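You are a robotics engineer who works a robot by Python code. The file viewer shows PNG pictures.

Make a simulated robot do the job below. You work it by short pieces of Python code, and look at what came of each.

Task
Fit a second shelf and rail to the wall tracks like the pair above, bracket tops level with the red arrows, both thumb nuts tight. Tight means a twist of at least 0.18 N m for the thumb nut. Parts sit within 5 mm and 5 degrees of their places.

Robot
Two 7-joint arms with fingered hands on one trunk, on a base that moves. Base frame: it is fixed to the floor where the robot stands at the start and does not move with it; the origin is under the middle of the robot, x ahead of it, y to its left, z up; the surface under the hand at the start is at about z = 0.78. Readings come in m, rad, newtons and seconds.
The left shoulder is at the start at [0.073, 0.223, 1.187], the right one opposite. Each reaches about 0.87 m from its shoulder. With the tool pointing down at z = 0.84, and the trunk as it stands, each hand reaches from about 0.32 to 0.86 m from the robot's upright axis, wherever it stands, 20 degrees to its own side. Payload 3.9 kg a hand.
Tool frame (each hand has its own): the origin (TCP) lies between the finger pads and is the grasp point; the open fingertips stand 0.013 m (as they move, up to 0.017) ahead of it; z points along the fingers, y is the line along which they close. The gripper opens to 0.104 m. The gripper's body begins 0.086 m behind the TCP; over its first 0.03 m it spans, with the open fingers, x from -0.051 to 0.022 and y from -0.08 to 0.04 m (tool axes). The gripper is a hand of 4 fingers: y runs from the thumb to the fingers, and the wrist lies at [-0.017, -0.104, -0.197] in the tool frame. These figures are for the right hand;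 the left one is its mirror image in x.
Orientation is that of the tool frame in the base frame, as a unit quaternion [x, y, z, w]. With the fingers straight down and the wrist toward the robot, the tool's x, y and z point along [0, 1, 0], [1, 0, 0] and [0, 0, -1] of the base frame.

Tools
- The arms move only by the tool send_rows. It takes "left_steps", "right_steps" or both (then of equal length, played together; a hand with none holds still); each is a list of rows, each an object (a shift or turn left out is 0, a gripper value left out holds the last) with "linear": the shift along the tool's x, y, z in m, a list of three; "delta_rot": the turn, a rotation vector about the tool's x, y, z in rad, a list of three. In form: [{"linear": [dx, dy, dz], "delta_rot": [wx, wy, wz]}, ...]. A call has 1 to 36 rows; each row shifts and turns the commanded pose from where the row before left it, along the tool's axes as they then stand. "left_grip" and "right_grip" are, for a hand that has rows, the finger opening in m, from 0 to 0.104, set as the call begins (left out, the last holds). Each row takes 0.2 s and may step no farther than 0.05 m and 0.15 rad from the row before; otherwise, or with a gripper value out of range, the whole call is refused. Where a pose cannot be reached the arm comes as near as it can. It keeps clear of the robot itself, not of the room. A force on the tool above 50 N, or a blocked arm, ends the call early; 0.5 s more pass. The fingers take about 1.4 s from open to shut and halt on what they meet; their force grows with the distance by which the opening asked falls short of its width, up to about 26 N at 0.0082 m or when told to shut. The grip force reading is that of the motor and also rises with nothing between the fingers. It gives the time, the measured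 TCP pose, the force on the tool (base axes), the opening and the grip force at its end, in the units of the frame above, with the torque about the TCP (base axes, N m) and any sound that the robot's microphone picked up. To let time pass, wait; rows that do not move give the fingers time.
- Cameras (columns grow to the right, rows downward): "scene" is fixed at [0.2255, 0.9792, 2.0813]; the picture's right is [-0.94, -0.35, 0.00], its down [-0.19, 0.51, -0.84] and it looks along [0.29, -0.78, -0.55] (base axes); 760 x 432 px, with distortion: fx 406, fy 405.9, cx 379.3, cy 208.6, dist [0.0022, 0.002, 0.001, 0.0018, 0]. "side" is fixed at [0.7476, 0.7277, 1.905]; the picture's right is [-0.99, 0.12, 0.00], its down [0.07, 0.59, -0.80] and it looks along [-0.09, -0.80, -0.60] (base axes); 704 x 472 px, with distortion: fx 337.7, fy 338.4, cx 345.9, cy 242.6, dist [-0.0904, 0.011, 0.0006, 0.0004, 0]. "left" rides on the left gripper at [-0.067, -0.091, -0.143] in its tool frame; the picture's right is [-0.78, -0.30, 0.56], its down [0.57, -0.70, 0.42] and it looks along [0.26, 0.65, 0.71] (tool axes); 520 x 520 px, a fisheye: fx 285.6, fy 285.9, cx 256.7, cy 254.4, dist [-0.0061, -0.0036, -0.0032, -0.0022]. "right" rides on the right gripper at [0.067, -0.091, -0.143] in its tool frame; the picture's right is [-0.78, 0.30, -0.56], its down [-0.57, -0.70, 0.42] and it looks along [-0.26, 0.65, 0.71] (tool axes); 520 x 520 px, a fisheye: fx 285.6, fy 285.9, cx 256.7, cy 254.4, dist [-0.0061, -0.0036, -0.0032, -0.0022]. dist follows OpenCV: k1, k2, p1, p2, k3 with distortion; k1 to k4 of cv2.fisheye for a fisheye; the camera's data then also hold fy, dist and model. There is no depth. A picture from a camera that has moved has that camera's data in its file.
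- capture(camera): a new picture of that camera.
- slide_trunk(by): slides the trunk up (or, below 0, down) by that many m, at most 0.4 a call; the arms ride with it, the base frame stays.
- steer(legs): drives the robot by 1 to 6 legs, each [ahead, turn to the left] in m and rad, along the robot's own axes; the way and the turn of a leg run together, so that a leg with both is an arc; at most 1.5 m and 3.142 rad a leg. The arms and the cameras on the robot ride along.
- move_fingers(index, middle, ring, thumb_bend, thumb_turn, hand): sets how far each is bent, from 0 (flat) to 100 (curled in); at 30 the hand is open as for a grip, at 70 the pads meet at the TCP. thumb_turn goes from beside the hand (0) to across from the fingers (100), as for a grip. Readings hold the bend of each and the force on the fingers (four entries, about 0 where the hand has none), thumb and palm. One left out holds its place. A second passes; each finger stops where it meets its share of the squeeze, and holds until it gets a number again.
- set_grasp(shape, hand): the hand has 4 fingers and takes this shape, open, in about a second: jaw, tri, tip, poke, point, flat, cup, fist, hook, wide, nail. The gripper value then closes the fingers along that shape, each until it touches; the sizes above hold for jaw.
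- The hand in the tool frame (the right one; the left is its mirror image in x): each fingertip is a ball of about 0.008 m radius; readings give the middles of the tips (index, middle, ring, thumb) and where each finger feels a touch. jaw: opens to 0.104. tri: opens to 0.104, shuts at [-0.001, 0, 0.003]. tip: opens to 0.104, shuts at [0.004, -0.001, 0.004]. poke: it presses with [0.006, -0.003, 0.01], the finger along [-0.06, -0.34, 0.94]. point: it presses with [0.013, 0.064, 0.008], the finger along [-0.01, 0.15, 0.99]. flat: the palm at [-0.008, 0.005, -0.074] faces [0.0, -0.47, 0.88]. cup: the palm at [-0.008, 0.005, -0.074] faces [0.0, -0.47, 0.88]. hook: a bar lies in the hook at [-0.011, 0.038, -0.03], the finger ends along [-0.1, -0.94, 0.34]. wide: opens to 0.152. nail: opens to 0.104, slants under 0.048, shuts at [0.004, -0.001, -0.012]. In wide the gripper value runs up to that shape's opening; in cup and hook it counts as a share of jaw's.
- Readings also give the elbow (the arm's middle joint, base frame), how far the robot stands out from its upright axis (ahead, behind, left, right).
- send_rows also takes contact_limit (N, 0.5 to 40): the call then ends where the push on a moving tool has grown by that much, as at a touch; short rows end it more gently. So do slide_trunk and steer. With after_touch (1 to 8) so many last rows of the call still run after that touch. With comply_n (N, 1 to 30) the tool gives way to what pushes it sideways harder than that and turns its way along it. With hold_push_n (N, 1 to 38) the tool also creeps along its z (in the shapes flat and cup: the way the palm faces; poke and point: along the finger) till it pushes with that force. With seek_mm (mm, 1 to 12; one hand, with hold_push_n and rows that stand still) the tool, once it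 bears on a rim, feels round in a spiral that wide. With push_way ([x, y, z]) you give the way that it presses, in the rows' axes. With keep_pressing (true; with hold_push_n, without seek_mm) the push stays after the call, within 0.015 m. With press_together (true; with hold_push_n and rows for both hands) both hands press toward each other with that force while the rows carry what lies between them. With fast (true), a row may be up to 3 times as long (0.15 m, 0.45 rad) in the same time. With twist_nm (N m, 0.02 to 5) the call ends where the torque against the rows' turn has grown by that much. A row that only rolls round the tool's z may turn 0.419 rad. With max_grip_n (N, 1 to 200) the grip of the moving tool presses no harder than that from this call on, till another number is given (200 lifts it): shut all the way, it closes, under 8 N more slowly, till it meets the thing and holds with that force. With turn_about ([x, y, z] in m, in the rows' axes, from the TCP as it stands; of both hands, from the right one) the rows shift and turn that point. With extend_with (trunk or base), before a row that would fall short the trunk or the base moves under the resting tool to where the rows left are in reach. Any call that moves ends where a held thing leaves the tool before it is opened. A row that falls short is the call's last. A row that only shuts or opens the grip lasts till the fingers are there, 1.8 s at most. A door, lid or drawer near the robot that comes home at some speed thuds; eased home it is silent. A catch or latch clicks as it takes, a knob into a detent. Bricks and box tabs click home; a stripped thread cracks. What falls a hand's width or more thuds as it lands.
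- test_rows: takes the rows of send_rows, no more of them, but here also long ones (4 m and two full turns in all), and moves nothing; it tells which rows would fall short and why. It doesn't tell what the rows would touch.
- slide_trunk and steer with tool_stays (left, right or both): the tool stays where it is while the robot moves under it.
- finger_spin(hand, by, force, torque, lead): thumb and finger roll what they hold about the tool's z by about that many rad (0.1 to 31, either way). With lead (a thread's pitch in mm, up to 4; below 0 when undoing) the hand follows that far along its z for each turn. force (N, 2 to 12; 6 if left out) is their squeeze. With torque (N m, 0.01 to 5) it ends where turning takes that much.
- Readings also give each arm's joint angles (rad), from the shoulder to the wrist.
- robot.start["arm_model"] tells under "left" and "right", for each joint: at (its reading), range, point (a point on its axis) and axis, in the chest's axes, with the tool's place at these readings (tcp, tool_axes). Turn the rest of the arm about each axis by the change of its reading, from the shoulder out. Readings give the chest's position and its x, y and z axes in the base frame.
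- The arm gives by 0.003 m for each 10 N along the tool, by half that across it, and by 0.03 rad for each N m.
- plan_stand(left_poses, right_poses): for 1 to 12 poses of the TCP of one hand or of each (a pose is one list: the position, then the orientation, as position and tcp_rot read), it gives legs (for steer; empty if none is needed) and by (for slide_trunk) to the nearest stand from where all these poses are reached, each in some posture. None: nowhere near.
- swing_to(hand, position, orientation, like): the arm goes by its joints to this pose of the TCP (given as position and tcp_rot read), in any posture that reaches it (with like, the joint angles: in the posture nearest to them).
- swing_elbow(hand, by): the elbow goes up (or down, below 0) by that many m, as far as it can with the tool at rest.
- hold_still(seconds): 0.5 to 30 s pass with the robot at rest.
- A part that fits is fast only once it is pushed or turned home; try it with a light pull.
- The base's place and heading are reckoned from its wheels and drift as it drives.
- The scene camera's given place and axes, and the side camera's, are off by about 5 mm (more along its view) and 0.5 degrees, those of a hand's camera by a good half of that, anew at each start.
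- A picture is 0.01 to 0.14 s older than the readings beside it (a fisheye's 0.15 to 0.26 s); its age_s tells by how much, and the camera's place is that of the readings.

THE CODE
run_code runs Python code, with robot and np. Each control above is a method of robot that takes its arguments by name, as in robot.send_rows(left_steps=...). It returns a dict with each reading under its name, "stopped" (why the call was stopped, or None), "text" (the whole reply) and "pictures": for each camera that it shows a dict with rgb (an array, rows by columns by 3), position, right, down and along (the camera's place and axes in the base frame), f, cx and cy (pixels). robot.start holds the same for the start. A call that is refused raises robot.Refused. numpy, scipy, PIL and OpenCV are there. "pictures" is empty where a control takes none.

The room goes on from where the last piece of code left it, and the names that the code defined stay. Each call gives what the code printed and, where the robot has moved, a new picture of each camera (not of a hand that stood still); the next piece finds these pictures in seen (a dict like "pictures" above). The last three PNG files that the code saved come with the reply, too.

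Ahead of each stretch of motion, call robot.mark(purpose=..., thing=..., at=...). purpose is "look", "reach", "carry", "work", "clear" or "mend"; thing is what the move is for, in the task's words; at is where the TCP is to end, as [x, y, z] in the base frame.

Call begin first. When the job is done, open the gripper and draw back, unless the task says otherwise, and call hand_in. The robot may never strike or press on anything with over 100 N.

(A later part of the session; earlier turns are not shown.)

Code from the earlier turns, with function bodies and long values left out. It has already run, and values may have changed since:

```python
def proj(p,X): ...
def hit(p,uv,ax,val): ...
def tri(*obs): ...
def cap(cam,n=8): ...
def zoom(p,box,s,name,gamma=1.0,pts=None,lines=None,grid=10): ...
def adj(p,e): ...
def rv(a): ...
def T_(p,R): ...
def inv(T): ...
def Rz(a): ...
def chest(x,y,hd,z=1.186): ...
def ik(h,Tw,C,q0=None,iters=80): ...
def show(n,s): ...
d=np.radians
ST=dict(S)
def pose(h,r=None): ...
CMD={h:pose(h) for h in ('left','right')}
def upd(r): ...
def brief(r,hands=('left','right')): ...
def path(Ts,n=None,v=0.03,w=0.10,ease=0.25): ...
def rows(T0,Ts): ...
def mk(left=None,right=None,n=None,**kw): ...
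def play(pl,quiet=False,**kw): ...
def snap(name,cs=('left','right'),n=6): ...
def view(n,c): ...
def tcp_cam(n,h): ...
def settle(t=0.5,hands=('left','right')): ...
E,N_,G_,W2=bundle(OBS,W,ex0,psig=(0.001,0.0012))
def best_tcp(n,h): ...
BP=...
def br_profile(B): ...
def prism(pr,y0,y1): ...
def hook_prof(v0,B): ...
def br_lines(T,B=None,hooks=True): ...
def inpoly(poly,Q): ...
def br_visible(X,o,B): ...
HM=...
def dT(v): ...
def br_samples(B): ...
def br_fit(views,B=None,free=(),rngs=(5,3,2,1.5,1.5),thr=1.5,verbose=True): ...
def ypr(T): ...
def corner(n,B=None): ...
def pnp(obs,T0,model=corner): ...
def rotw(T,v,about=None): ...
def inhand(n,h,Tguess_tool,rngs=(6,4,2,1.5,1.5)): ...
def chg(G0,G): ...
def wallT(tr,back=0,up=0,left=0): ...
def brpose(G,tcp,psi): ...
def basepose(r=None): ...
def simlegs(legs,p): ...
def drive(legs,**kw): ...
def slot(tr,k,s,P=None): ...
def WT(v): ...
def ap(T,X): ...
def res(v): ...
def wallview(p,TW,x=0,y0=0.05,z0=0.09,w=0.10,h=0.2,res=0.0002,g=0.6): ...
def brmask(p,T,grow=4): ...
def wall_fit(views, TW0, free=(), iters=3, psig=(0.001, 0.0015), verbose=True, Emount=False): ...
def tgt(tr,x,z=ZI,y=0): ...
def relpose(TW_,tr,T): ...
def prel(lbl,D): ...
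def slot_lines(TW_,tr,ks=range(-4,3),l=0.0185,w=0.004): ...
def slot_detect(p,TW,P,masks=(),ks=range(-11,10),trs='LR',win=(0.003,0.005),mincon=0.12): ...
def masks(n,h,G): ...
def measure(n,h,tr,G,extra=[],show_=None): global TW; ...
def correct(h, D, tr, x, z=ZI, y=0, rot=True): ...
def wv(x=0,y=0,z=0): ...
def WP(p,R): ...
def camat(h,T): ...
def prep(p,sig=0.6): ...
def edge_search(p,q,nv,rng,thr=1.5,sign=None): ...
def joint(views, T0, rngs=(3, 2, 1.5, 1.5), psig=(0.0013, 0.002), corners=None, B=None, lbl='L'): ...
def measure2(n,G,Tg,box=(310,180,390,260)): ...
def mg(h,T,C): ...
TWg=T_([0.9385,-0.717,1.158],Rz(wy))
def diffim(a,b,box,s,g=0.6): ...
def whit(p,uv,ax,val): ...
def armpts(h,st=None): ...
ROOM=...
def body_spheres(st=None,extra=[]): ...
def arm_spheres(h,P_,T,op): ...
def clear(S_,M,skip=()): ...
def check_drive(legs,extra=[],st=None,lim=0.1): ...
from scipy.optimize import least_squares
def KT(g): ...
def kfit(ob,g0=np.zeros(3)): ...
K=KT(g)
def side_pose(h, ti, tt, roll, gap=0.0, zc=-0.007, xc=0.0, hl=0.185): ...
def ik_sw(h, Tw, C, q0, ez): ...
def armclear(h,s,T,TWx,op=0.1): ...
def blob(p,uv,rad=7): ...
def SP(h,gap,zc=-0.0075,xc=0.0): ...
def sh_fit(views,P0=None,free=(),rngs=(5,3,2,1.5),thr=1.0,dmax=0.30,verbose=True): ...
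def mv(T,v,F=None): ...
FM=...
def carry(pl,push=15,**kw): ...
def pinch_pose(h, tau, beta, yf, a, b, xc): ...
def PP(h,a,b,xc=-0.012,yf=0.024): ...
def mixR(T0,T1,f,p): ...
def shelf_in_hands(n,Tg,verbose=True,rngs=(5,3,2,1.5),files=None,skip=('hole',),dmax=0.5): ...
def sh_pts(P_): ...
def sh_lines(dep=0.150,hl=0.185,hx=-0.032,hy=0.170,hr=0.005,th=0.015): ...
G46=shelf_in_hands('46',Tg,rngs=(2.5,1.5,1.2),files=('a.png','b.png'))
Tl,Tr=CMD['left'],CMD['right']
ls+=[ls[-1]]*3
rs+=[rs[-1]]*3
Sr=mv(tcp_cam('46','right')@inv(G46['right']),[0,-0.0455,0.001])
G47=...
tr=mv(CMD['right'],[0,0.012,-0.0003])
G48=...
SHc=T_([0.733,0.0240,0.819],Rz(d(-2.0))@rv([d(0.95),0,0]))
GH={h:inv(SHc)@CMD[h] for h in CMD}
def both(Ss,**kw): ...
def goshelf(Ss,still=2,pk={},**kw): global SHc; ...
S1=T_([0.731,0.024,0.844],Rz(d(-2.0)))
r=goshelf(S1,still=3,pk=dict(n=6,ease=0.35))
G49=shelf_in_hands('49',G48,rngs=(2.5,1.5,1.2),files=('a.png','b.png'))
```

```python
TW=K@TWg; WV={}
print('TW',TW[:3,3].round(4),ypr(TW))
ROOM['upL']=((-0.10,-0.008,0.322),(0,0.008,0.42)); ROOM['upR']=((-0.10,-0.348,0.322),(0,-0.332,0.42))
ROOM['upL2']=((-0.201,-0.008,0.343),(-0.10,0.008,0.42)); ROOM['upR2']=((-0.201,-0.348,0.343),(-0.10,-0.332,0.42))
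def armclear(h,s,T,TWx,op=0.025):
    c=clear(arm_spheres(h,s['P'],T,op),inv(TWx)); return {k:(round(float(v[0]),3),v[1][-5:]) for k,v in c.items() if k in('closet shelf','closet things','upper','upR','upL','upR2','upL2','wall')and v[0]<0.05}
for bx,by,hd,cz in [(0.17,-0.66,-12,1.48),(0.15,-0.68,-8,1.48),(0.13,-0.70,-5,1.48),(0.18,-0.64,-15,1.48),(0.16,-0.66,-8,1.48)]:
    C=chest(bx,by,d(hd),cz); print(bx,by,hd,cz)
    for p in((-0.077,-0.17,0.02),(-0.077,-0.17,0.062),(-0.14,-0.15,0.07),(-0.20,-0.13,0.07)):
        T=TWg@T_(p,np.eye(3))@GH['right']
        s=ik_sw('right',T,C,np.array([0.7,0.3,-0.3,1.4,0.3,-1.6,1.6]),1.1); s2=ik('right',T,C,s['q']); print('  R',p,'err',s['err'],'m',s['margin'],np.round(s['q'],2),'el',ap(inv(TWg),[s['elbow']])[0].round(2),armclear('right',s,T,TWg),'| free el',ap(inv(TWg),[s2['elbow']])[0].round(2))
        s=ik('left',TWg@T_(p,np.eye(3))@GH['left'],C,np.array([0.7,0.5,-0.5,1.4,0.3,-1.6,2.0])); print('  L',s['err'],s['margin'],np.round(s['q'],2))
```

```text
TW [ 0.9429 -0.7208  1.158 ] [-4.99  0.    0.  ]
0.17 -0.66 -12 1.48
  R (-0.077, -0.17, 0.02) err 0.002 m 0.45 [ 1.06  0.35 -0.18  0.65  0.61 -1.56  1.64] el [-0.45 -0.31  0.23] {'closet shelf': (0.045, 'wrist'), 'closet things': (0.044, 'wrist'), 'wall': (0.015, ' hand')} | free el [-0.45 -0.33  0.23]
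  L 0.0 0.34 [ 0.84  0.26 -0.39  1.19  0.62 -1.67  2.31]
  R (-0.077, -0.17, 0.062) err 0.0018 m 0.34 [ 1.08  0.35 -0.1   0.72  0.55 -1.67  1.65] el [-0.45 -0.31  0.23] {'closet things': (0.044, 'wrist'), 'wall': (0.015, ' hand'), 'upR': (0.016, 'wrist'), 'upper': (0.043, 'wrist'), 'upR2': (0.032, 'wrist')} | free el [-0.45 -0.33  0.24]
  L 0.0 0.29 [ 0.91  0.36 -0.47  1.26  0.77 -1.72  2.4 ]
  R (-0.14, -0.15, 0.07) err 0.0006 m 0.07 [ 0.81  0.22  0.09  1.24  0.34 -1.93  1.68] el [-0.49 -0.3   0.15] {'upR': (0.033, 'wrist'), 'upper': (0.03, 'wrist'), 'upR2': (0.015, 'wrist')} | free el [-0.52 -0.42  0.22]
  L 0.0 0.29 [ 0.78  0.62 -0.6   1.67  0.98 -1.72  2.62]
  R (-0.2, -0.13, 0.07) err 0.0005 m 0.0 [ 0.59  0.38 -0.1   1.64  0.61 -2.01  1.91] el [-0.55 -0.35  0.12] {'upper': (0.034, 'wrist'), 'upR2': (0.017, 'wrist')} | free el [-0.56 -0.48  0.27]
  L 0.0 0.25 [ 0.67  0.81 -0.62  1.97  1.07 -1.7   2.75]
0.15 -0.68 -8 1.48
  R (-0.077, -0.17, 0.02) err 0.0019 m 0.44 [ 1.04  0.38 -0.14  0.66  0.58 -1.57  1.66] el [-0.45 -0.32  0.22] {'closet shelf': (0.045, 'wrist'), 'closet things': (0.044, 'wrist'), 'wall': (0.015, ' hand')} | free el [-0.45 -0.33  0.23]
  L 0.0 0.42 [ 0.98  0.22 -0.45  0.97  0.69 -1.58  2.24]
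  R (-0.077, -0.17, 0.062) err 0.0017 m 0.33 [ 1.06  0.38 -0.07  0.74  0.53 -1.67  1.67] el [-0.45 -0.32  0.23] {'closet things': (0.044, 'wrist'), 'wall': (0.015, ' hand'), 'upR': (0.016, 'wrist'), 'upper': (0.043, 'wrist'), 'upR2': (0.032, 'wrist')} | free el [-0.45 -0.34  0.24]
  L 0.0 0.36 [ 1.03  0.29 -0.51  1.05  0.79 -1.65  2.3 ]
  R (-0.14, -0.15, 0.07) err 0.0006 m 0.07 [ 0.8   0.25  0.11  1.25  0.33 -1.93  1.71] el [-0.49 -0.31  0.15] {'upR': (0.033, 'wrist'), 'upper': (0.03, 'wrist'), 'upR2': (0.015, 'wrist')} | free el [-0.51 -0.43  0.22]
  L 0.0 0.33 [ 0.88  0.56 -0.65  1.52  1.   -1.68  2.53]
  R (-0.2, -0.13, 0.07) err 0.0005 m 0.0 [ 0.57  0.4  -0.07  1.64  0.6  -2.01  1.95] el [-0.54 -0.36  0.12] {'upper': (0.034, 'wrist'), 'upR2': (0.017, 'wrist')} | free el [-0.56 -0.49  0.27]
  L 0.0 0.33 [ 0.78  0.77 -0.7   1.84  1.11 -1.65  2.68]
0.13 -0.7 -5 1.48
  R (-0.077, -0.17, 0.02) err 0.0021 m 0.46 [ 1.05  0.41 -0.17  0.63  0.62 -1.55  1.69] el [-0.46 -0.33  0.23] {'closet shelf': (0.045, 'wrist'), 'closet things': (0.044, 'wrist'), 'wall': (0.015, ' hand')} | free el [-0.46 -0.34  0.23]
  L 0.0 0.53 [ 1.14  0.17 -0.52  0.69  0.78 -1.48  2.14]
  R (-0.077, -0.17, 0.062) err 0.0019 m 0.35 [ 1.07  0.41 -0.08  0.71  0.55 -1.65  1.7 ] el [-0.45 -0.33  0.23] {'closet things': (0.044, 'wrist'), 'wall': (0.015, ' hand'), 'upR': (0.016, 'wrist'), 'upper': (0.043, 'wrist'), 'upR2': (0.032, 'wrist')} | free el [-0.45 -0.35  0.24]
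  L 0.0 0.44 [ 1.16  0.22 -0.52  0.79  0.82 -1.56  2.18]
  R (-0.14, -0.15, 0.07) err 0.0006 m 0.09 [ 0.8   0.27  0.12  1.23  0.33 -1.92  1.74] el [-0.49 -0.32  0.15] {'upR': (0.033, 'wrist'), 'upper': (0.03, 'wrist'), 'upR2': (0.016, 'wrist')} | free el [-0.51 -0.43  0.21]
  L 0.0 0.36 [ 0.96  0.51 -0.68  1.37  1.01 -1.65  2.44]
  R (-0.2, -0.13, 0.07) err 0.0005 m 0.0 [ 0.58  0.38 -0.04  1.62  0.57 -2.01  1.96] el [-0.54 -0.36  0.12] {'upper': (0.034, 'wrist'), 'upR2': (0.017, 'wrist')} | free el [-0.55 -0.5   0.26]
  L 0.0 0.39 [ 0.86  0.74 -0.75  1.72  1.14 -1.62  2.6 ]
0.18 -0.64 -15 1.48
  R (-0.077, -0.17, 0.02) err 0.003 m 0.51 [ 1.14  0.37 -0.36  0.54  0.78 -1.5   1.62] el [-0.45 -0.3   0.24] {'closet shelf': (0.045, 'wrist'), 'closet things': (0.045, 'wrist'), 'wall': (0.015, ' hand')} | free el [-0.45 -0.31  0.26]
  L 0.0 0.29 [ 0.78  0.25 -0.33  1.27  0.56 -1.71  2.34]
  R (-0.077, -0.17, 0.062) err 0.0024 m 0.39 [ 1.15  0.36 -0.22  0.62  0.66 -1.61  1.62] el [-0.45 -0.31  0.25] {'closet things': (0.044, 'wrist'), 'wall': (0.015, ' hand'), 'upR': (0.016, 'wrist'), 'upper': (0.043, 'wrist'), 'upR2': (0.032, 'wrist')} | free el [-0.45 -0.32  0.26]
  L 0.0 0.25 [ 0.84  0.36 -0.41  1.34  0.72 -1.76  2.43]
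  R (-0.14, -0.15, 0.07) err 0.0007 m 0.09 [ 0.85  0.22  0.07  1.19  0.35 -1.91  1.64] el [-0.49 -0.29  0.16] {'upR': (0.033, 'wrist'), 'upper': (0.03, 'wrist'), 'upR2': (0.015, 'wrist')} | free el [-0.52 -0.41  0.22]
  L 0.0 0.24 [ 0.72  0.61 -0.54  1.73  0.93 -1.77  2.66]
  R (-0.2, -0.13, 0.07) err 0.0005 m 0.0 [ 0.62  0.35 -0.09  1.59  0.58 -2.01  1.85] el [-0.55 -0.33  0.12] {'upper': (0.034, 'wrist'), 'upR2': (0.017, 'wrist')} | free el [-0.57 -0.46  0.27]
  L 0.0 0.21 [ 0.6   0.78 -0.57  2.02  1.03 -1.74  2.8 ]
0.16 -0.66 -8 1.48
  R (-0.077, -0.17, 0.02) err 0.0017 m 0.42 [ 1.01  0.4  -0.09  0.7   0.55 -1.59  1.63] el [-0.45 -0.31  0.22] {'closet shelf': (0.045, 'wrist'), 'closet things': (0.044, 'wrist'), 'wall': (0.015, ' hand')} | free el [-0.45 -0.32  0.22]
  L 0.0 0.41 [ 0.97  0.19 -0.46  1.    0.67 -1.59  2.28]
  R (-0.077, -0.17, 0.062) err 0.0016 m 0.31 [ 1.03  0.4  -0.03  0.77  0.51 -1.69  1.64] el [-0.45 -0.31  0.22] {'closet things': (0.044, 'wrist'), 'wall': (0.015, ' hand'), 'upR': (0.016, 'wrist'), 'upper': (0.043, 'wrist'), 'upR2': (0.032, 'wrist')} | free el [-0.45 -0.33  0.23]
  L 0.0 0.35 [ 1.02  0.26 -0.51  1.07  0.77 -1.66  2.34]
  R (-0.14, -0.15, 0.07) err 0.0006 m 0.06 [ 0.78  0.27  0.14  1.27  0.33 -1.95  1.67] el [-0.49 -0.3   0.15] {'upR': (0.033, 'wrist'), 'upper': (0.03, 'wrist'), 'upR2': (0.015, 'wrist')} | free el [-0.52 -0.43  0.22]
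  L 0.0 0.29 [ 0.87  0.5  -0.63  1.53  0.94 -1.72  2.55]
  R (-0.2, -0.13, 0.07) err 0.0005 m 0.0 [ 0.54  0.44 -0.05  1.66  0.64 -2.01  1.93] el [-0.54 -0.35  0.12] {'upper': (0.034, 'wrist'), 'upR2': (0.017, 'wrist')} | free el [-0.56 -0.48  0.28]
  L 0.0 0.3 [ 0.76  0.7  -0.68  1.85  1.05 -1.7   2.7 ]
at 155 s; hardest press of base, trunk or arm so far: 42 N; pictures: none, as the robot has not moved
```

```python
L33=view('33','left')
for nm,uv,z in[('table far left',(240,302),0.778),('table near left',(246,445),0.778),('floor/wall a',(240,403),0),('floor/wall b',(218,407),0),('door bottom',(218,445),0),('door bottom2',(226,519),0)]: print(nm,hit(L33,uv,2,z).round(2))
sd=adj(cap('side',2),E['side']); scn=adj(cap('scene',2),E['scene'])
for uv in[(609,242),(690,320),(703,335)]: print('side floor edge',hit(sd,uv,2,0).round(2))
ROOM['left wall']=((-3,1.85,-1.16),(0.3,2.2,1))
hdF=d(-8); BF=K@T_([0.16,-0.66,0],Rz(hdF))
Sfin=TW@T_([-0.0767,-0.17,0.018],np.eye(3)); print('final in base',(inv(BF)@Sfin)[:3,3].round(3),ypr(inv(BF)@Sfin))
SB=T_([0.66,-0.075,1.224],Rz(d(3)))   # carrying pose in the robot's own frame
C0=chest(0,0,0,1.48); Sp=[]
for h,q0,ez in(('right',[0.8,0.3,0,1.2,0.3,-1.9,1.7],1.33),('left',[0.87,0.5,-0.63,1.5,0.9,-1.7,2.55],None)):
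    T=SB@GH[h]; s=ik(h,T,C0,np.array(q0)); s=ik_sw(h,T,C0,s['q'],ez or s['elbow'][2]); show(h,s); Sp+=arm_spheres(h,s['P'],T,0.025)
Sp+=[('shelf',ap(SB,np.array([x,y,-0.008])),0.009) for x in(-.075,0,.075) for y in np.linspace(-.185,.185,9)]
Sp+=[('base',np.array([a,b,0.15]),0.09) for a in(-.165,0,.165) for b in (-.165,0,.165)]+[('column',np.array([-0.15,0,z]),0.11) for z in np.arange(0.3,1.48,0.15)]+[('head',np.array([0.02,0,1.76]),0.12)]
def sim(legs,Sp,start=None,n=12):
    x,y,a=start or ST['robot x, y, heading']; best={}
    for li,(s,t) in enumerate(legs):
        for i in range(n):
            a+=t/n/2; x+=s/n*np.cos(a); y+=s/n*np.sin(a); a+=t/n/2
            for k,(dd,nm) in clear(Sp,inv(TW)@T_([x,y,0],Rz(a))).items():
                if k not in best or dd<best[k][0]: best[k]=(round(float(dd),3),nm,li,i)
    return np.array([x,y,a]),sorted(best.items(),key=lambda kv:kv[1][0])
def endp(legs,start=None):
    x,y,a=start or ST['robot x, y, heading']
    for s,t in legs:
        c=s*np.sinc(t/2/np.pi); x+=c*np.cos(a+t/2); y+=c*np.sin(a+t/2); a+=t
    return np.array([x,y,a])
BP_=BF@T_([-0.17,0.015,0],np.eye(3)); goal=np.r_[BP_[:2,3],d(ypr(BP_)[0])]; print(goal)
for t1 in(55,65,75,85):
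  for a1 in(0.1,0.2):
    for a3 in (0.0,0.15):
        f=lambda v: (endp([(-a1,d(t1)),(-v[0],0),(-a3,goal[2]-0.039-d(t1)),(v[1],0)])-goal)[:2]
        v=least_squares(f,[0.5,0.1]).x; legs=[(-a1,d(t1)),(-v[0],0),(-a3,goal[2]-0.039-d(t1)),(v[1],0)]
        e,b=sim(legs,Sp); print(np.round(legs,2).tolist(),[(k,v[:3]) for k,v in b[:3]])
```

```text
table far left [1.07 0.54 0.78]
table near left [0.66 0.61 0.78]
floor/wall a [ 1.1   1.18 -0.  ]
floor/wall b [1.14 1.36 0.  ]
door bottom [0.89 1.41 0.  ]
door bottom2 [0.39 1.46 0.  ]
side floor edge [-2.23 -1.56  0.  ]
side floor edge [-2.15 -0.52  0.  ]
side floor edge [-2.12 -0.37  0.  ]
final in base [ 0.712 -0.122  1.176] [3.15 0.   0.  ]
right err 0.0 m 0.19 q [ 0.78  0.52 -0.24  1.3   0.77 -1.81  1.94] el [ 0.3  -0.33  1.33] wr [ 0.64 -0.3   1.43]
left err 0.0 m 0.44 q [ 0.98  0.7  -0.83  1.51  1.18 -1.54  2.56] el [0.33 0.35 1.39] wr [0.62 0.16 1.43]
[-0.0016 -0.623  -0.1421]
[[-0.1, 0.96], [-0.6, 0.0], [-0.0, -1.14], [0.27, 0.0]] [('brL', (0.05, 'shelf', 3)), ('leg', (0.068, 'base', 0)), ('brR', (0.069, 'shelf', 3))]
[[-0.1, 0.96], [-0.52, 0.0], [-0.15, -1.14], [0.36, 0.0]] [('brL', (0.05, 'shelf', 3)), ('leg', (0.068, 'base', 0)), ('brR', (0.069, 'shelf', 3))]
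[[-0.2, 0.96], [-0.53, 0.0], [-0.0, -1.14], [0.32, 0.0]] [('brL', (0.05, 'shelf', 3)), ('brR', (0.069, 'shelf', 3)), ('leg', (0.072, 'base', 0))]
[[-0.2, 0.96], [-0.45, 0.0], [-0.15, -1.14], [0.41, 0.0]] [('brL', (0.05, 'shelf', 3)), ('brR', (0.069, 'shelf', 3)), ('leg', (0.072, 'base', 0))]
[[-0.1, 1.13], [-0.56, 0.0], [-0.0, -1.32], [0.16, 0.0]] [('brL', (0.05, 'shelf', 3)), ('brR', (0.069, 'shelf', 3)), ('leg', (0.07, 'base', 0))]
[[-0.1, 1.13], [-0.47, 0.0], [-0.15, -1.32], [0.24, 0.0]] [('brL', (0.05, 'shelf', 3)), ('brR', (0.069, 'shelf', 3)), ('leg', (0.07, 'base', 0))]
[[-0.2, 1.13], [-0.49, 0.0], [-0.0, -1.32], [0.21, 0.0]] [('brL', (0.05, 'shelf', 3)), ('brR', (0.069, 'shelf', 3)), ('leg', (0.073, 'base', 0))]
[[-0.2, 1.13], [-0.4, 0.0], [-0.15, -1.32], [0.3, 0.0]] [('brL', (0.05, 'shelf', 3)), ('brR', (0.069, 'shelf', 3)), ('leg', (0.073, 'base', 0))]
[[-0.1, 1.31], [-0.54, 0.0], [-0.0, -1.49], [0.05, 0.0]] [('brL', (0.049, 'shelf', 2)), ('upL2', (0.058, 'right wrist', 2)), ('brR', (0.069, 'shelf', 3))]
[[-0.1, 1.31], [-0.44, 0.0], [-0.15, -1.49], [0.14, 0.0]] [('brL', (0.05, 'shelf', 3)), ('brR', (0.069, 'shelf', 3)), ('leg', (0.071, 'base', 0))]
[[-0.2, 1.31], [-0.47, 0.0], [-0.0, -1.49], [0.11, 0.0]] [('brL', (0.05, 'shelf', 3)), ('brR', (0.069, 'shelf', 3)), ('leg', (0.074, 'base', 0))]
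[[-0.2, 1.31], [-0.37, 0.0], [-0.15, -1.49], [0.2, 0.0]] [('brL', (0.05, 'shelf', 3)), ('brR', (0.069, 'shelf', 3)), ('leg', (0.074, 'base', 0))]
[[-0.1, 1.48], [-0.53, 0.0], [-0.0, -1.66], [-0.05, 0.0]] [('upL2', (0.022, 'right wrist', 2)), ('brL', (0.03, 'right hand', 2)), ('upper', (0.032, 'right wrist', 2))]
[[-0.1, 1.48], [-0.43, 0.0], [-0.15, -1.66], [0.05, 0.0]] [('upL2', (0.036, 'right wrist', 2)), ('brL', (0.042, 'right hand', 2)), ('upper', (0.048, 'right wrist', 2))]
[[-0.2, 1.48], [-0.46, 0.0], [-0.0, -1.66], [0.01, 0.0]] [('upL2', (0.038, 'right wrist', 2)), ('brL', (0.041, 'right hand', 2)), ('upper', (0.048, 'right wrist', 2))]
[[-0.2, 1.48], [-0.36, 0.0], [-0.15, -1.66], [0.11, 0.0]] [('brL', (0.05, 'shelf', 3)), ('brR', (0.069, 'shelf', 3)), ('leg', (0.076, 'base', 0))]
at 155 s; hardest press of base, trunk or arm so far: 42 N; pictures: none, as the robot has not moved
```

```python
Sc=basepose()@SB
robot.mark(purpose='carry',thing='shelf',at=(Sc@GH['left'])[:3,3].tolist())
z0=ST['chest position'][2]; print(ST['trunk travel left (down, up)'])
r=upd(robot.slide_trunk(by=0.085)); dz=r['chest position'][2]-z0; print(dz)
D_=T_([0,0,0.085],np.eye(3)); SHc=D_@SHc
for h in CMD: CMD[h]=D_@CMD[h]
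brief(r)
x,pl=both(Sc,v=0.028,ease=0.3); t=robot.test_rows(**{h+'_steps':rows(CMD[h],x) for h,x in pl.items()}); print(len(x),t['text'][:300])
if 'every row is in reach' in t['text']:
    r=goshelf(Sc,still=2,pk=dict(v=0.028,ease=0.3))
    L,R=snap('50',n=3); G50=shelf_in_hands('50',G49,rngs=(2,1.5,1.2))
    print('elbow in base',ap(inv(basepose()),[r['right_elbow'],r['left_elbow']]).round(3))
```

```text
[-0.849, 0.091]
0.08620000000000005
t 156.9 stopped: None | base [0.1372, -0.0326, 0.039] chest [0.1383, -0.0316, 1.4809]
left [0.7517, 0.1903, 0.9226] dev [ 0.4 -0.3 -2.5] [0.5 0.2 0.2] F [-0.4, -0.6, -3.2] M [-0.42, -0.03, 0.02] open 0.0242 grip 14.6 ff [11.5, 1.8, 3.9, 0.0, 14.1, 0.0] q [ 0.54  0.22 -0.27  0.85  0.53 -1.19  1.74]
right [0.7376, -0.1461, 0.9239] dev [ 0.6 -0.1 -0.6] [0.1 0.3 0.4] F [0.0, 0.5, -2.0] M [0.46, -0.03, -0.09] open 0.025 grip 14.9 ff [9.1, 4.1, 4.3, 0.0, 14.7, 0.1] q [ 0.43  0.28 -0.56  1.13  0.52 -1.21  2.2 ]
   left_touch : [[-0.0098, 0.0202, -0.0045], [0.0109, 0.0147, -0.0027], [0.0299, 0.0139, -0.0038], [0.0012, -0.015, 0.0062]]
   right_touch : [[0.0086, 0.018, -0.0004], [-0.0109, 0.0145, -0.001], [-0.0308, 0.0169, -0.0059], [-0.0039, -0.0166, 0.0076]]
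   hardest press of base, trunk or arm so far : 42 N
   stops so far : 1
13 every row is in reach
left fingertips at the last pose, as now bent (base frame): [[0.805, 0.1, 1.204], [0.786, 0.096, 1.203], [0.766, 0.094, 1.204], [0.8, 0.074, 1.232]]
right fingertips at the last pose, as now bent (base frame): [[0.836, -0.262, 1.204], [0.816, -0.261, 1.204], [0.796, -0.263, 1.2
t 161.0 stopped: None | base [0.1372, -0.0326, 0.039] chest [0.1379, -0.0321, 1.481]
left [0.7963, 0.0864, 1.2201] dev [-2.5  0.4 -0. ] [0.  0.4 0.3] F [-1.1, 0.4, -2.7] M [-0.45, -0.06, 0.0] open 0.0242 grip 14.6 ff [11.6, 2.0, 3.4, 0.0, 13.8, 0.0] q [ 0.76  0.22 -0.27  1.43  0.55 -1.88  2.26]
right [0.8257, -0.2492, 1.2193] dev [-1.3  0.5 -0.2] [0.2 0.2 0.4] F [0.0, -1.0, -2.7] M [0.47, -0.07, -0.04] open 0.0243 grip 15.6 ff [8.9, 4.5, 4.7, 0.1, 15.7, 0.0] q [ 0.78  0.55 -0.27  1.32  0.81 -1.8   1.97]
   left_mean force : [-0.24, 0.08, -2.91]
   left_touch : [[-0.0088, 0.0205, -0.0042], [0.0104, 0.0147, -0.0017], [0.0295, 0.0136, -0.0038], [0.0021, -0.0152, 0.0074]]
   right_mean force : [0.25, 0.13, -2.75]
   right_touch : [[0.0096, 0.0188, -0.0006], [-0.0113, 0.0152, -0.0012], [-0.0307, 0.0166, -0.0052], [-0.0033, -0.0162, 0.0093]]
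   left joints allow a turn about the tool's z of : [2.094, -1.047]
   right joints allow a turn about the tool's z of : [0.698, -2.793]
   hardest press of base, trunk or arm so far : 42 N
   stops so far : 1
elbows [0.4334, 0.2289, 1.2973] [0.4525, -0.3556, 1.3333] bend [60.0, 62.0, 63.0, 61.0, 100.0] [60.0, 61.0, 62.0, 61.0, 100.0]
fit n [{np.str_('end'): 26, np.str_('hole'): 0, np.str_('frontb'): 0, np.str_('backb'): 0, np.str_('endb'): 13, np.str_('back'): 60, np.str_('front'): 46}] med 0.11 {}
left shelf [ 0.801  -0.0841  1.225 ] [ 5.3   0.73 -0.18] TCP in shelf [ 12.4 170.2  -4.3] tips [[21.7, 181.7, -20.4], [2.7, 179.5, -21.3], [-17.7, 179.3, -20.9], [12.0, 155.8, 7.0]]
fit n [{np.str_('end'): 17, np.str_('hole'): 0, np.str_('frontb'): 0, np.str_('backb'): 0, np.str_('endb'): 14, np.str_('back'): 58, np.str_('front'): 43}] med 0.08 {}
right shelf [ 0.799  -0.0797  1.2203] [ 5.69  3.5  -0.32] TCP in shelf [  11.1 -173.2   -2.5] tips [[21.3, -186.8, -19.1], [1.2, -182.0, -21.1], [-18.8, -183.5, -21.1], [11.3, -159.6, 8.1]]
elbow in base [[ 0.302 -0.335  1.333]
 [ 0.306  0.25   1.297]]
at 161 s; hardest press of base, trunk or arm so far: 42 N; pictures: scene, right, left, side
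```

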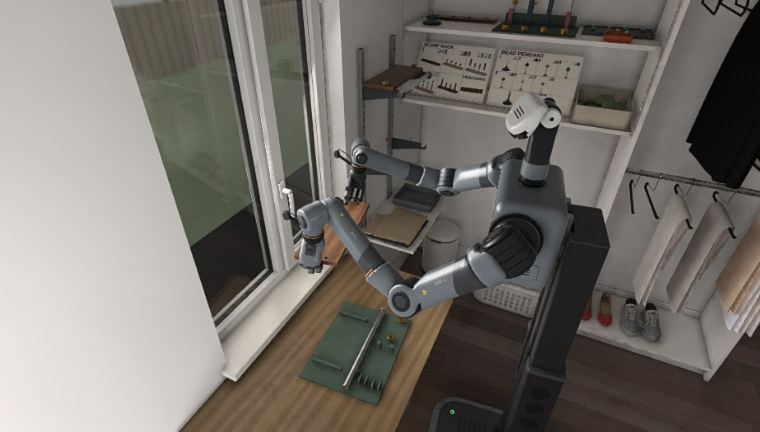

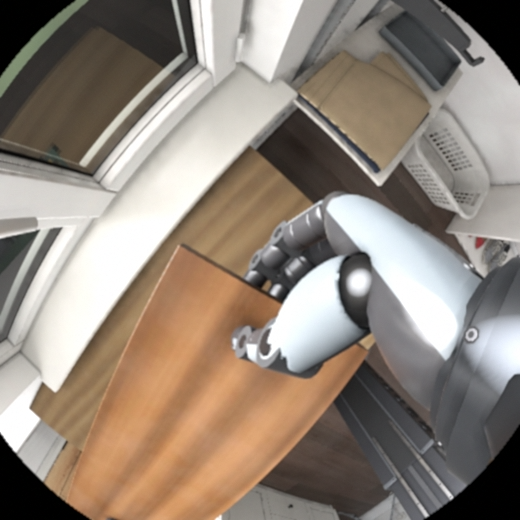

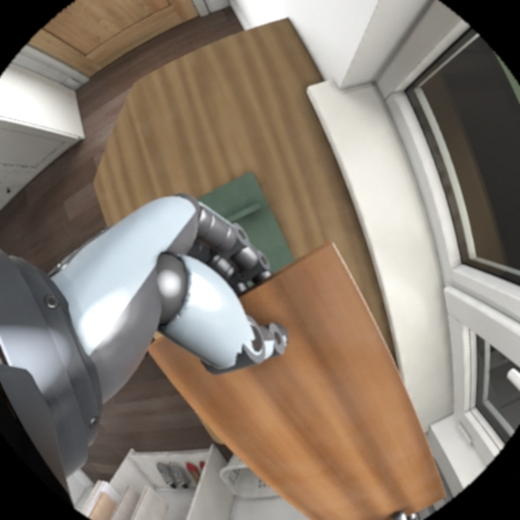

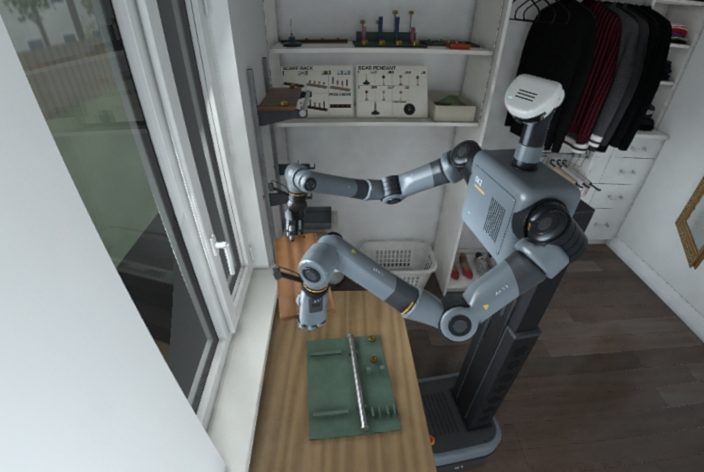

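```python
sd=adj(cap('side',2),E['side']); scn=adj(cap('scene',2),E['scene'])
print('handle tip',tri((sd,(232,273)),(scn,(293,218)))); print('handle hub',tri((sd,(222,245)),(scn,(287,190))))
for uv in[(82,138),(2,222),(84,78)]: print('cabinet floor',hit(L,uv,2,0).round(2))
zoom(L,(0,0,260,260),3,'a.png',0.7,grid=20)
Ti=inv(TW)
def wbox(lo,hi):
    X=ap(Ti,[[x,y,z] for x in(lo[0],hi[0]) for y in(lo[1],hi[1]) for z in(lo[2],hi[2])]); return (tuple(X.min(0)),tuple(X.max(0)))
ROOM['handle']=wbox((0.95,-0.12,1.0),(1.05,0.06,1.3))
def plan(t1,a1,a3):
    f=lambda v: (endp([(-a1,d(t1)),(-v[0],0),(-a3,goal[2]-0.039-d(t1)),(v[1],0)])-goal)[:2]
    v=least_squares(f,[0.5,0.1]).x; return [(-a1,d(t1)),(-v[0],0),(-a3,goal[2]-0.039-d(t1)),(v[1],0)]
legs=plan(65,0.22,0.06); print(np.round(legs,3))
Sp=body_spheres(ST,[('shelf',ap(SB,np.array([x,y,-0.008])),0.009) for x in(-.075,0,.075) for y in np.linspace(-.185,.185,9)])
e,b=sim(legs,Sp,n=20); print(e); [print(k,v) for k,v in b if v[0]<0.3]
x,y,a=endp(legs[:1]); X=ap(T_([x,y,0],Rz(a)),[s[1] for s in Sp]); print('max y in the swing',X[:,1].max(),X[X[:,1].argmax()])
```

```text
handle tip (array([ 1.0313, -0.1746,  1.1411]), [[-0.0, 0.2], [0.0, -0.2]])
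handle hub (array([ 1.0355, -0.1637,  1.2741]), [[-0.1, -1.0], [-0.2, 0.8]])
cabinet floor [-0.03  1.1   0.  ]
cabinet floor [-1.08  1.09  0.  ]
cabinet floor [0.12 1.51 0.  ]
[[-0.22   1.134]
 [-0.443  0.   ]
 [-0.06  -1.316]
 [ 0.255  0.   ]]
[-0.0016 -0.623  -0.1421]
handle (0.041, 'shelf', 0, 2)
brL (0.05, 'shelf', 3, 19)
brR (0.069, 'shelf', 3, 19)
upR2 (0.085, 'right hand', 3, 19)
leg (0.089, 'base', 0, 0)
closet shelf (0.093, 'right upper', 3, 19)
upper (0.099, 'right wrist', 3, 19)
closet things (0.103, 'right upper', 3, 19)
studL (0.103, 'shelf', 3, 19)
studR (0.117, 'shelf', 3, 19)
upL2 (0.135, 'left hand', 3, 19)
upR (0.137, 'right hand', 3, 19)
window (0.141, 'right hand', 0, 0)
clothes (0.146, 'right shoulder', 2, 19)
panel (0.156, 'right upper', 2, 19)
upL (0.173, 'left hand', 3, 19)
basket (0.207, 'base', 2, 4)
trackL (0.21, 'shelf', 3, 19)
trackR (0.215, 'right hand', 3, 19)
wall (0.23, 'shelf', 3, 19)
max y in the swing 0.5613688413692454 [0.1418 0.5614 1.216 ]
at 161 s; hardest press of base, trunk or arm so far: 42 N; pictures: a.png
```

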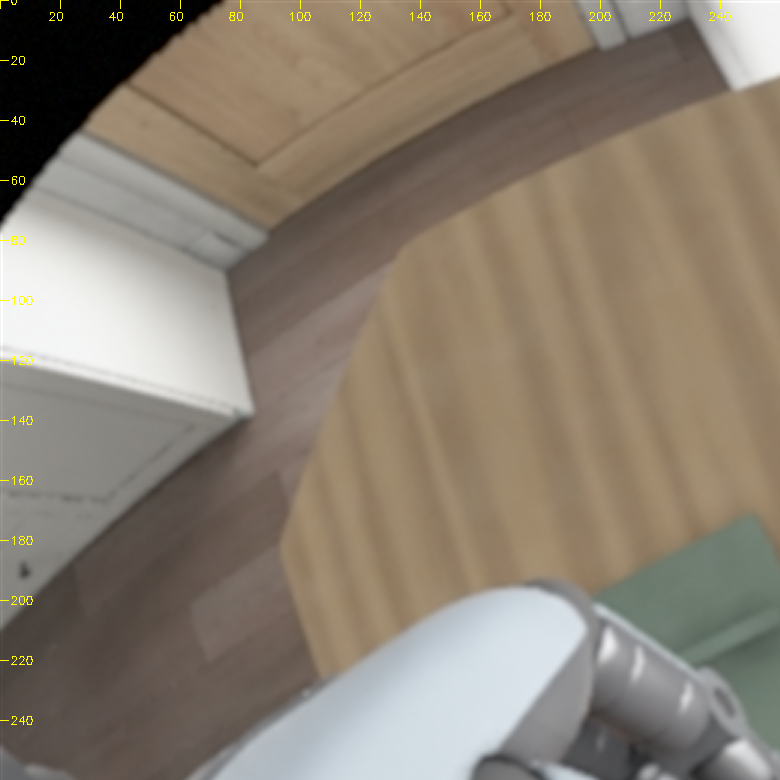

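```python
B0=basepose(); Bg=T_([goal[0],goal[1],0],Rz(goal[2]))
robot.mark(purpose='carry',thing='shelf',at=(Bg@inv(B0)@CMD['left'])[:3,3].tolist())
r=drive([list(map(float,l)) for l in legs]); SHc=basepose()@inv(B0)@SHc
r=settle(0.5)
L,R=snap('51',n=4); sd,scn=snap('51f',cs=('side','scene'),n=4)
print(r['left_bend'],r['right_bend'],r['right_elbow'])
```

```text
t 172.0 stopped: None | base [-0.0363, -0.6161, -0.169] chest [-0.0313, -0.6207, 1.4818]
left [0.6385, -0.6435, 1.2176] dev [ 3.  -6.9 -2.5] [0.1 0.6 0.5] F [-0.3, -0.5, -3.4] M [-0.46, 0.03, 0.06] open 0.0244 grip 14.8 ff [11.9, 1.6, 3.7, 0.1, 14.1, 0.0] q [ 0.76  0.22 -0.27  1.43  0.55 -1.88  2.26]
right [0.5925, -0.98, 1.2185] dev [-1.3 -9.1 -1. ] [0.  0.4 0.4] F [0.1, 0.3, -3.3] M [0.42, -0.11, -0.07] open 0.0233 grip 14.6 ff [8.2, 4.5, 4.8, 0.0, 14.5, 0.0] q [ 0.78  0.55 -0.27  1.32  0.81 -1.8   1.97]
   left_touch : [[-0.01, 0.0197, -0.0043], [0.0101, 0.0138, -0.0019], [0.0302, 0.0134, -0.0041], [0.0017, -0.0144, 0.0084]]
   right_touch : [[0.0093, 0.0187, 0.0002], [-0.0099, 0.0153, -0.0004], [-0.0315, 0.0156, -0.0045], [-0.0026, -0.016, 0.0092]]
   hardest press of base, trunk or arm so far : 42 N
   stops so far : 1
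settled t 172.5 {'left': ([0.17, -0.07, -2.49], [-0.46, 0.03, 0.02], 0.0244, [11.8, 1.5, 3.6, 0.0, 14.0, 0.0]), 'right': ([-0.26, -0.12, -2.37], [0.45, -0.12, -0.09], 0.0233, [8.1, 4.4, 4.8, 0.1, 14.6, 0.1])}
[60.0, 62.0, 63.0, 61.0, 100.0] [59.0, 61.0, 62.0, 62.0, 100.0] [0.2034, -1.0062, 1.3314]
at 172 s; hardest press of base, trunk or arm so far: 42 N; pictures: scene, right, left, side
```

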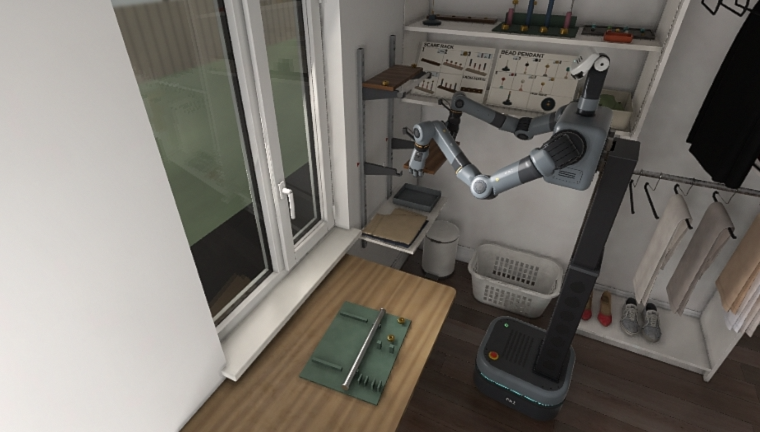

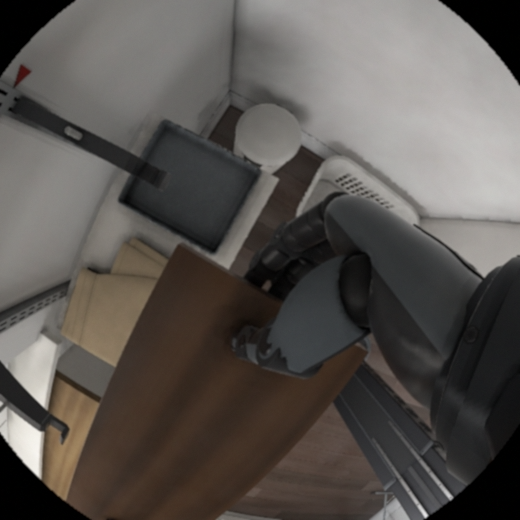

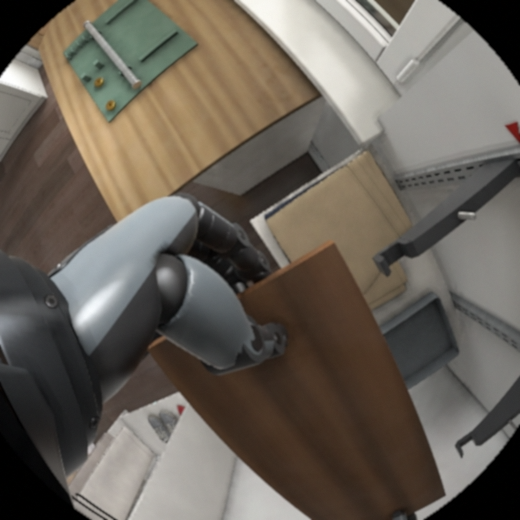

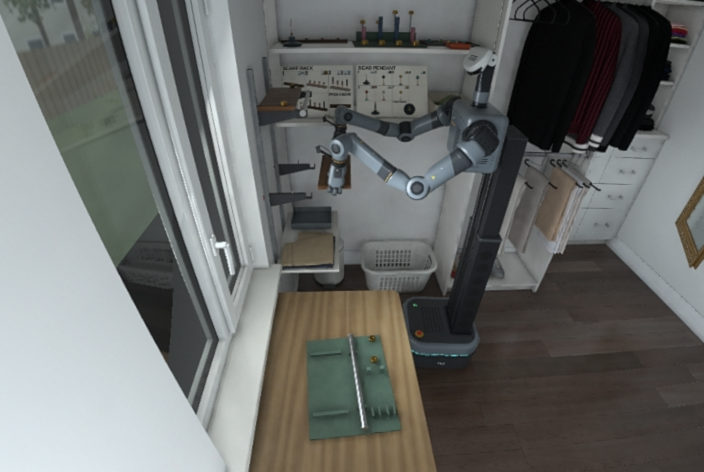

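```python
def blines(TWx,Bs=None):
    Bs=Bs or [T_([0,0,0.002],np.eye(3)),T_([0,-0.34,0.002],np.eye(3))]
    return [x for B_ in Bs for x in br_lines(TWx@B_)]
try:
    ln=blines(TW)
    zoom(L,(330,100,520,480),3,'a.png',0.5,lines=ln,grid=20); zoom(R,(0,50,200,470),3,'b.png',0.5,lines=ln,grid=20)
except Exception as e: print(e)
```

```text
at 172 s; hardest press of base, trunk or arm so far: 42 N; pictures: a.png, b.png
```

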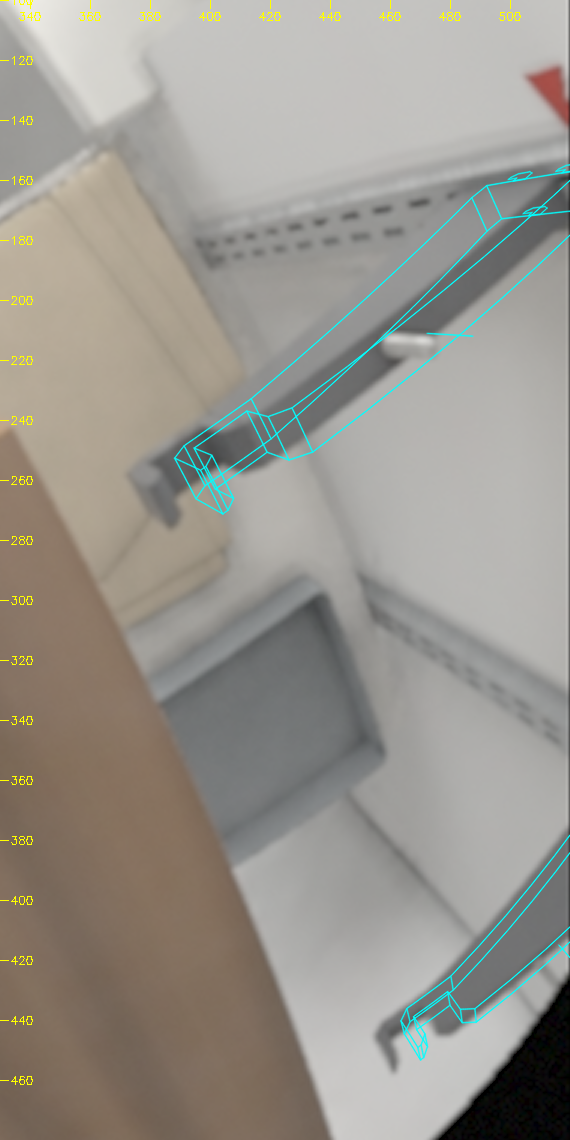

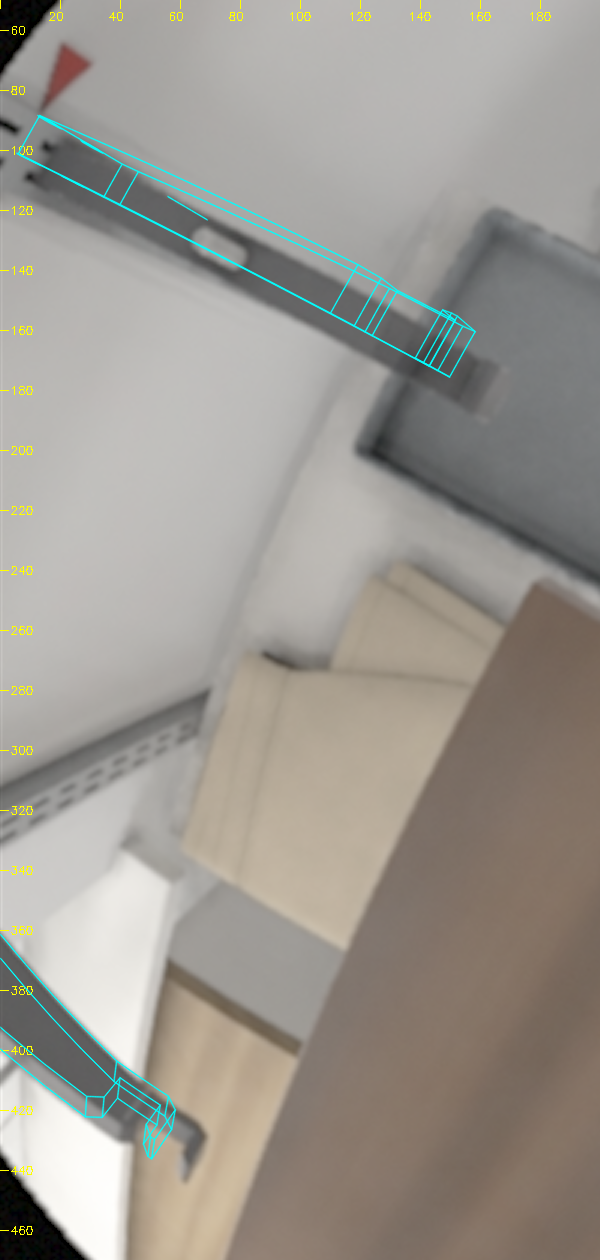

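```python
ob=[(L,(-0.1087,0,0.027),(473,215.5)),(L,(-0.1087,0,0.002),(459.5,214)),(R,(-0.1087,-0.34,0.027),(68,129.5)),(R,(-0.1087,-0.34,0.002),(79,136)),(R,(-0.2008,-0.34,0.002),(164,181.5)),(L,(-0.197,-0.348,0.002),(461.5,456.5)),(R,(-0.197,0.008,0.002),(62,443))]
def wfit(ob,TW0):
    f=lambda x: np.concatenate([proj(p,ap(TW0@T_([x[0],x[1],x[3]],Rz(x[2])),[X]))[0]-uv for p,X,uv in ob]+[[x[3]/0.001]])
    s=least_squares(f,np.zeros(4),x_scale=0.001,loss='soft_l1'); print((s.x*[1e3,1e3,57.3,1e3]).round(1),s.fun.round(1)); return TW0@T_([s.x[0],s.x[1],s.x[3]],Rz(s.x[2]))
TW=wfit(ob,TW); print(TW[:3,3],ypr(TW))
def shmask(n,h,G_):
    p=view(n,h); S_=tcp_cam(n,h)@inv(G_); a,b=0.079,0.19; c=[[-a,-b],[a,-b],[a,b],[-a,b],[-a,-b]]
    X=np.concatenate([np.linspace(c[i],c[i+1],15) for i in range(4)]); return proj(p,ap(S_,np.c_[X,np.full(len(X),-0.004)]))
G51=shelf_in_hands('51',G50,rngs=(2,1.5,1.2))
M={h:[HM[h],FM[h],shmask('51',h,G51[h])] for h in CMD}
B0s={'L':TW@T_([0,0,0.002],np.eye(3)),'R':TW@T_([0,-0.34,0.002],np.eye(3))}
Ts,_=br_fit([dict(p=p,T=B0s[k],gid=k,mask=M[h]) for k in 'LR' for h,p in(('left',L),('right',R))],rngs=(3,2,1.5,1.2))
for k in Ts: X=inv(TW)@Ts[k]; print(k,(X[:3,3]*1e3).round(1),ypr(X),'stud',(ap(X,[[-BP['stud'],0,BP['sl']]])*1e3).round(1))
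ln=[x for k in Ts for x in br_lines(Ts[k],hooks=False)]
zoom(L,(360,130,520,300),6,'a.png',0.5,lines=ln,grid=20); zoom(R,(0,60,180,210),6,'b.png',0.5,lines=ln,grid=20)
print('shelf in wall',(inv(TW)@SHc)[:3,3].round(4),ypr(inv(TW)@SHc),'base',(inv(TW)@basepose())[:2,3].round(3),ypr(inv(TW)@basepose()))
for h in CMD: X=inv(TW)@tcp_cam('51',h)@inv(G51[h]); print(h,X[:3,3].round(4),ypr(X))
```

```text
[-16.4   4.7  -0.6  -1. ] [ 0.4 -0.1 -1.2  0.2 -0.4 -0.3  1.7  0.4 -0.9 -0.5 -0.4  1.3 -4.2  1.4 -1. ]
[ 0.927  -0.7146  1.157 ] [-5.55  0.    0.  ]
fit n [{np.str_('end'): 31, np.str_('hole'): 0, np.str_('frontb'): 0, np.str_('backb'): 0, np.str_('endb'): 14, np.str_('back'): 70, np.str_('front'): 47}] med 0.05 {}
left shelf [ 0.6046 -0.8119  1.2242] [-6.99  1.2   0.09] TCP in shelf [ 12.1 170.4  -4.8] tips [[21.4, 181.8, -20.8], [2.5, 179.6, -21.8], [-18.1, 179.3, -20.1], [11.6, 156.0, 6.6]]
fit n [{np.str_('end'): 7, np.str_('hole'): 0, np.str_('frontb'): 0, np.str_('backb'): 0, np.str_('endb'): 14, np.str_('back'): 61, np.str_('front'): 41}] med 0.07 {}
right shelf [ 0.604  -0.8083  1.2216] [-6.94  2.12  0.07] TCP in shelf [  11.5 -172.8   -4. ] tips [[21.3, -186.6, -20.8], [1.2, -181.9, -22.3], [-18.8, -183.5, -21.8], [11.9, -159.1, 6.5]]
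fit n [228, 150, 161, 150] med 0.17 sd [0.09 0.05 0.13 0.11 0.1  0.04]
L [ 0.  -0.7  1.5] [ 0.35  0.19 -0.15] stud [[-108.6   -1.3   26.7]]
R [   2.3 -338.4    4.4] [ 0.61 -0.23 -0.5 ] stud [[-106.5 -339.3   28.7]]
shelf in wall [-0.3154 -0.1175  0.067 ] [-1.14  0.    0.  ] base [-0.968  0.005] [-4.14  0.    0.  ]
left [-0.3115 -0.128   0.0673] [-1.45  1.2   0.09]
right [-0.3125 -0.1244  0.0646] [-1.39  2.12  0.07]
at 172 s; hardest press of base, trunk or arm so far: 42 N; pictures: a.png, b.png
```

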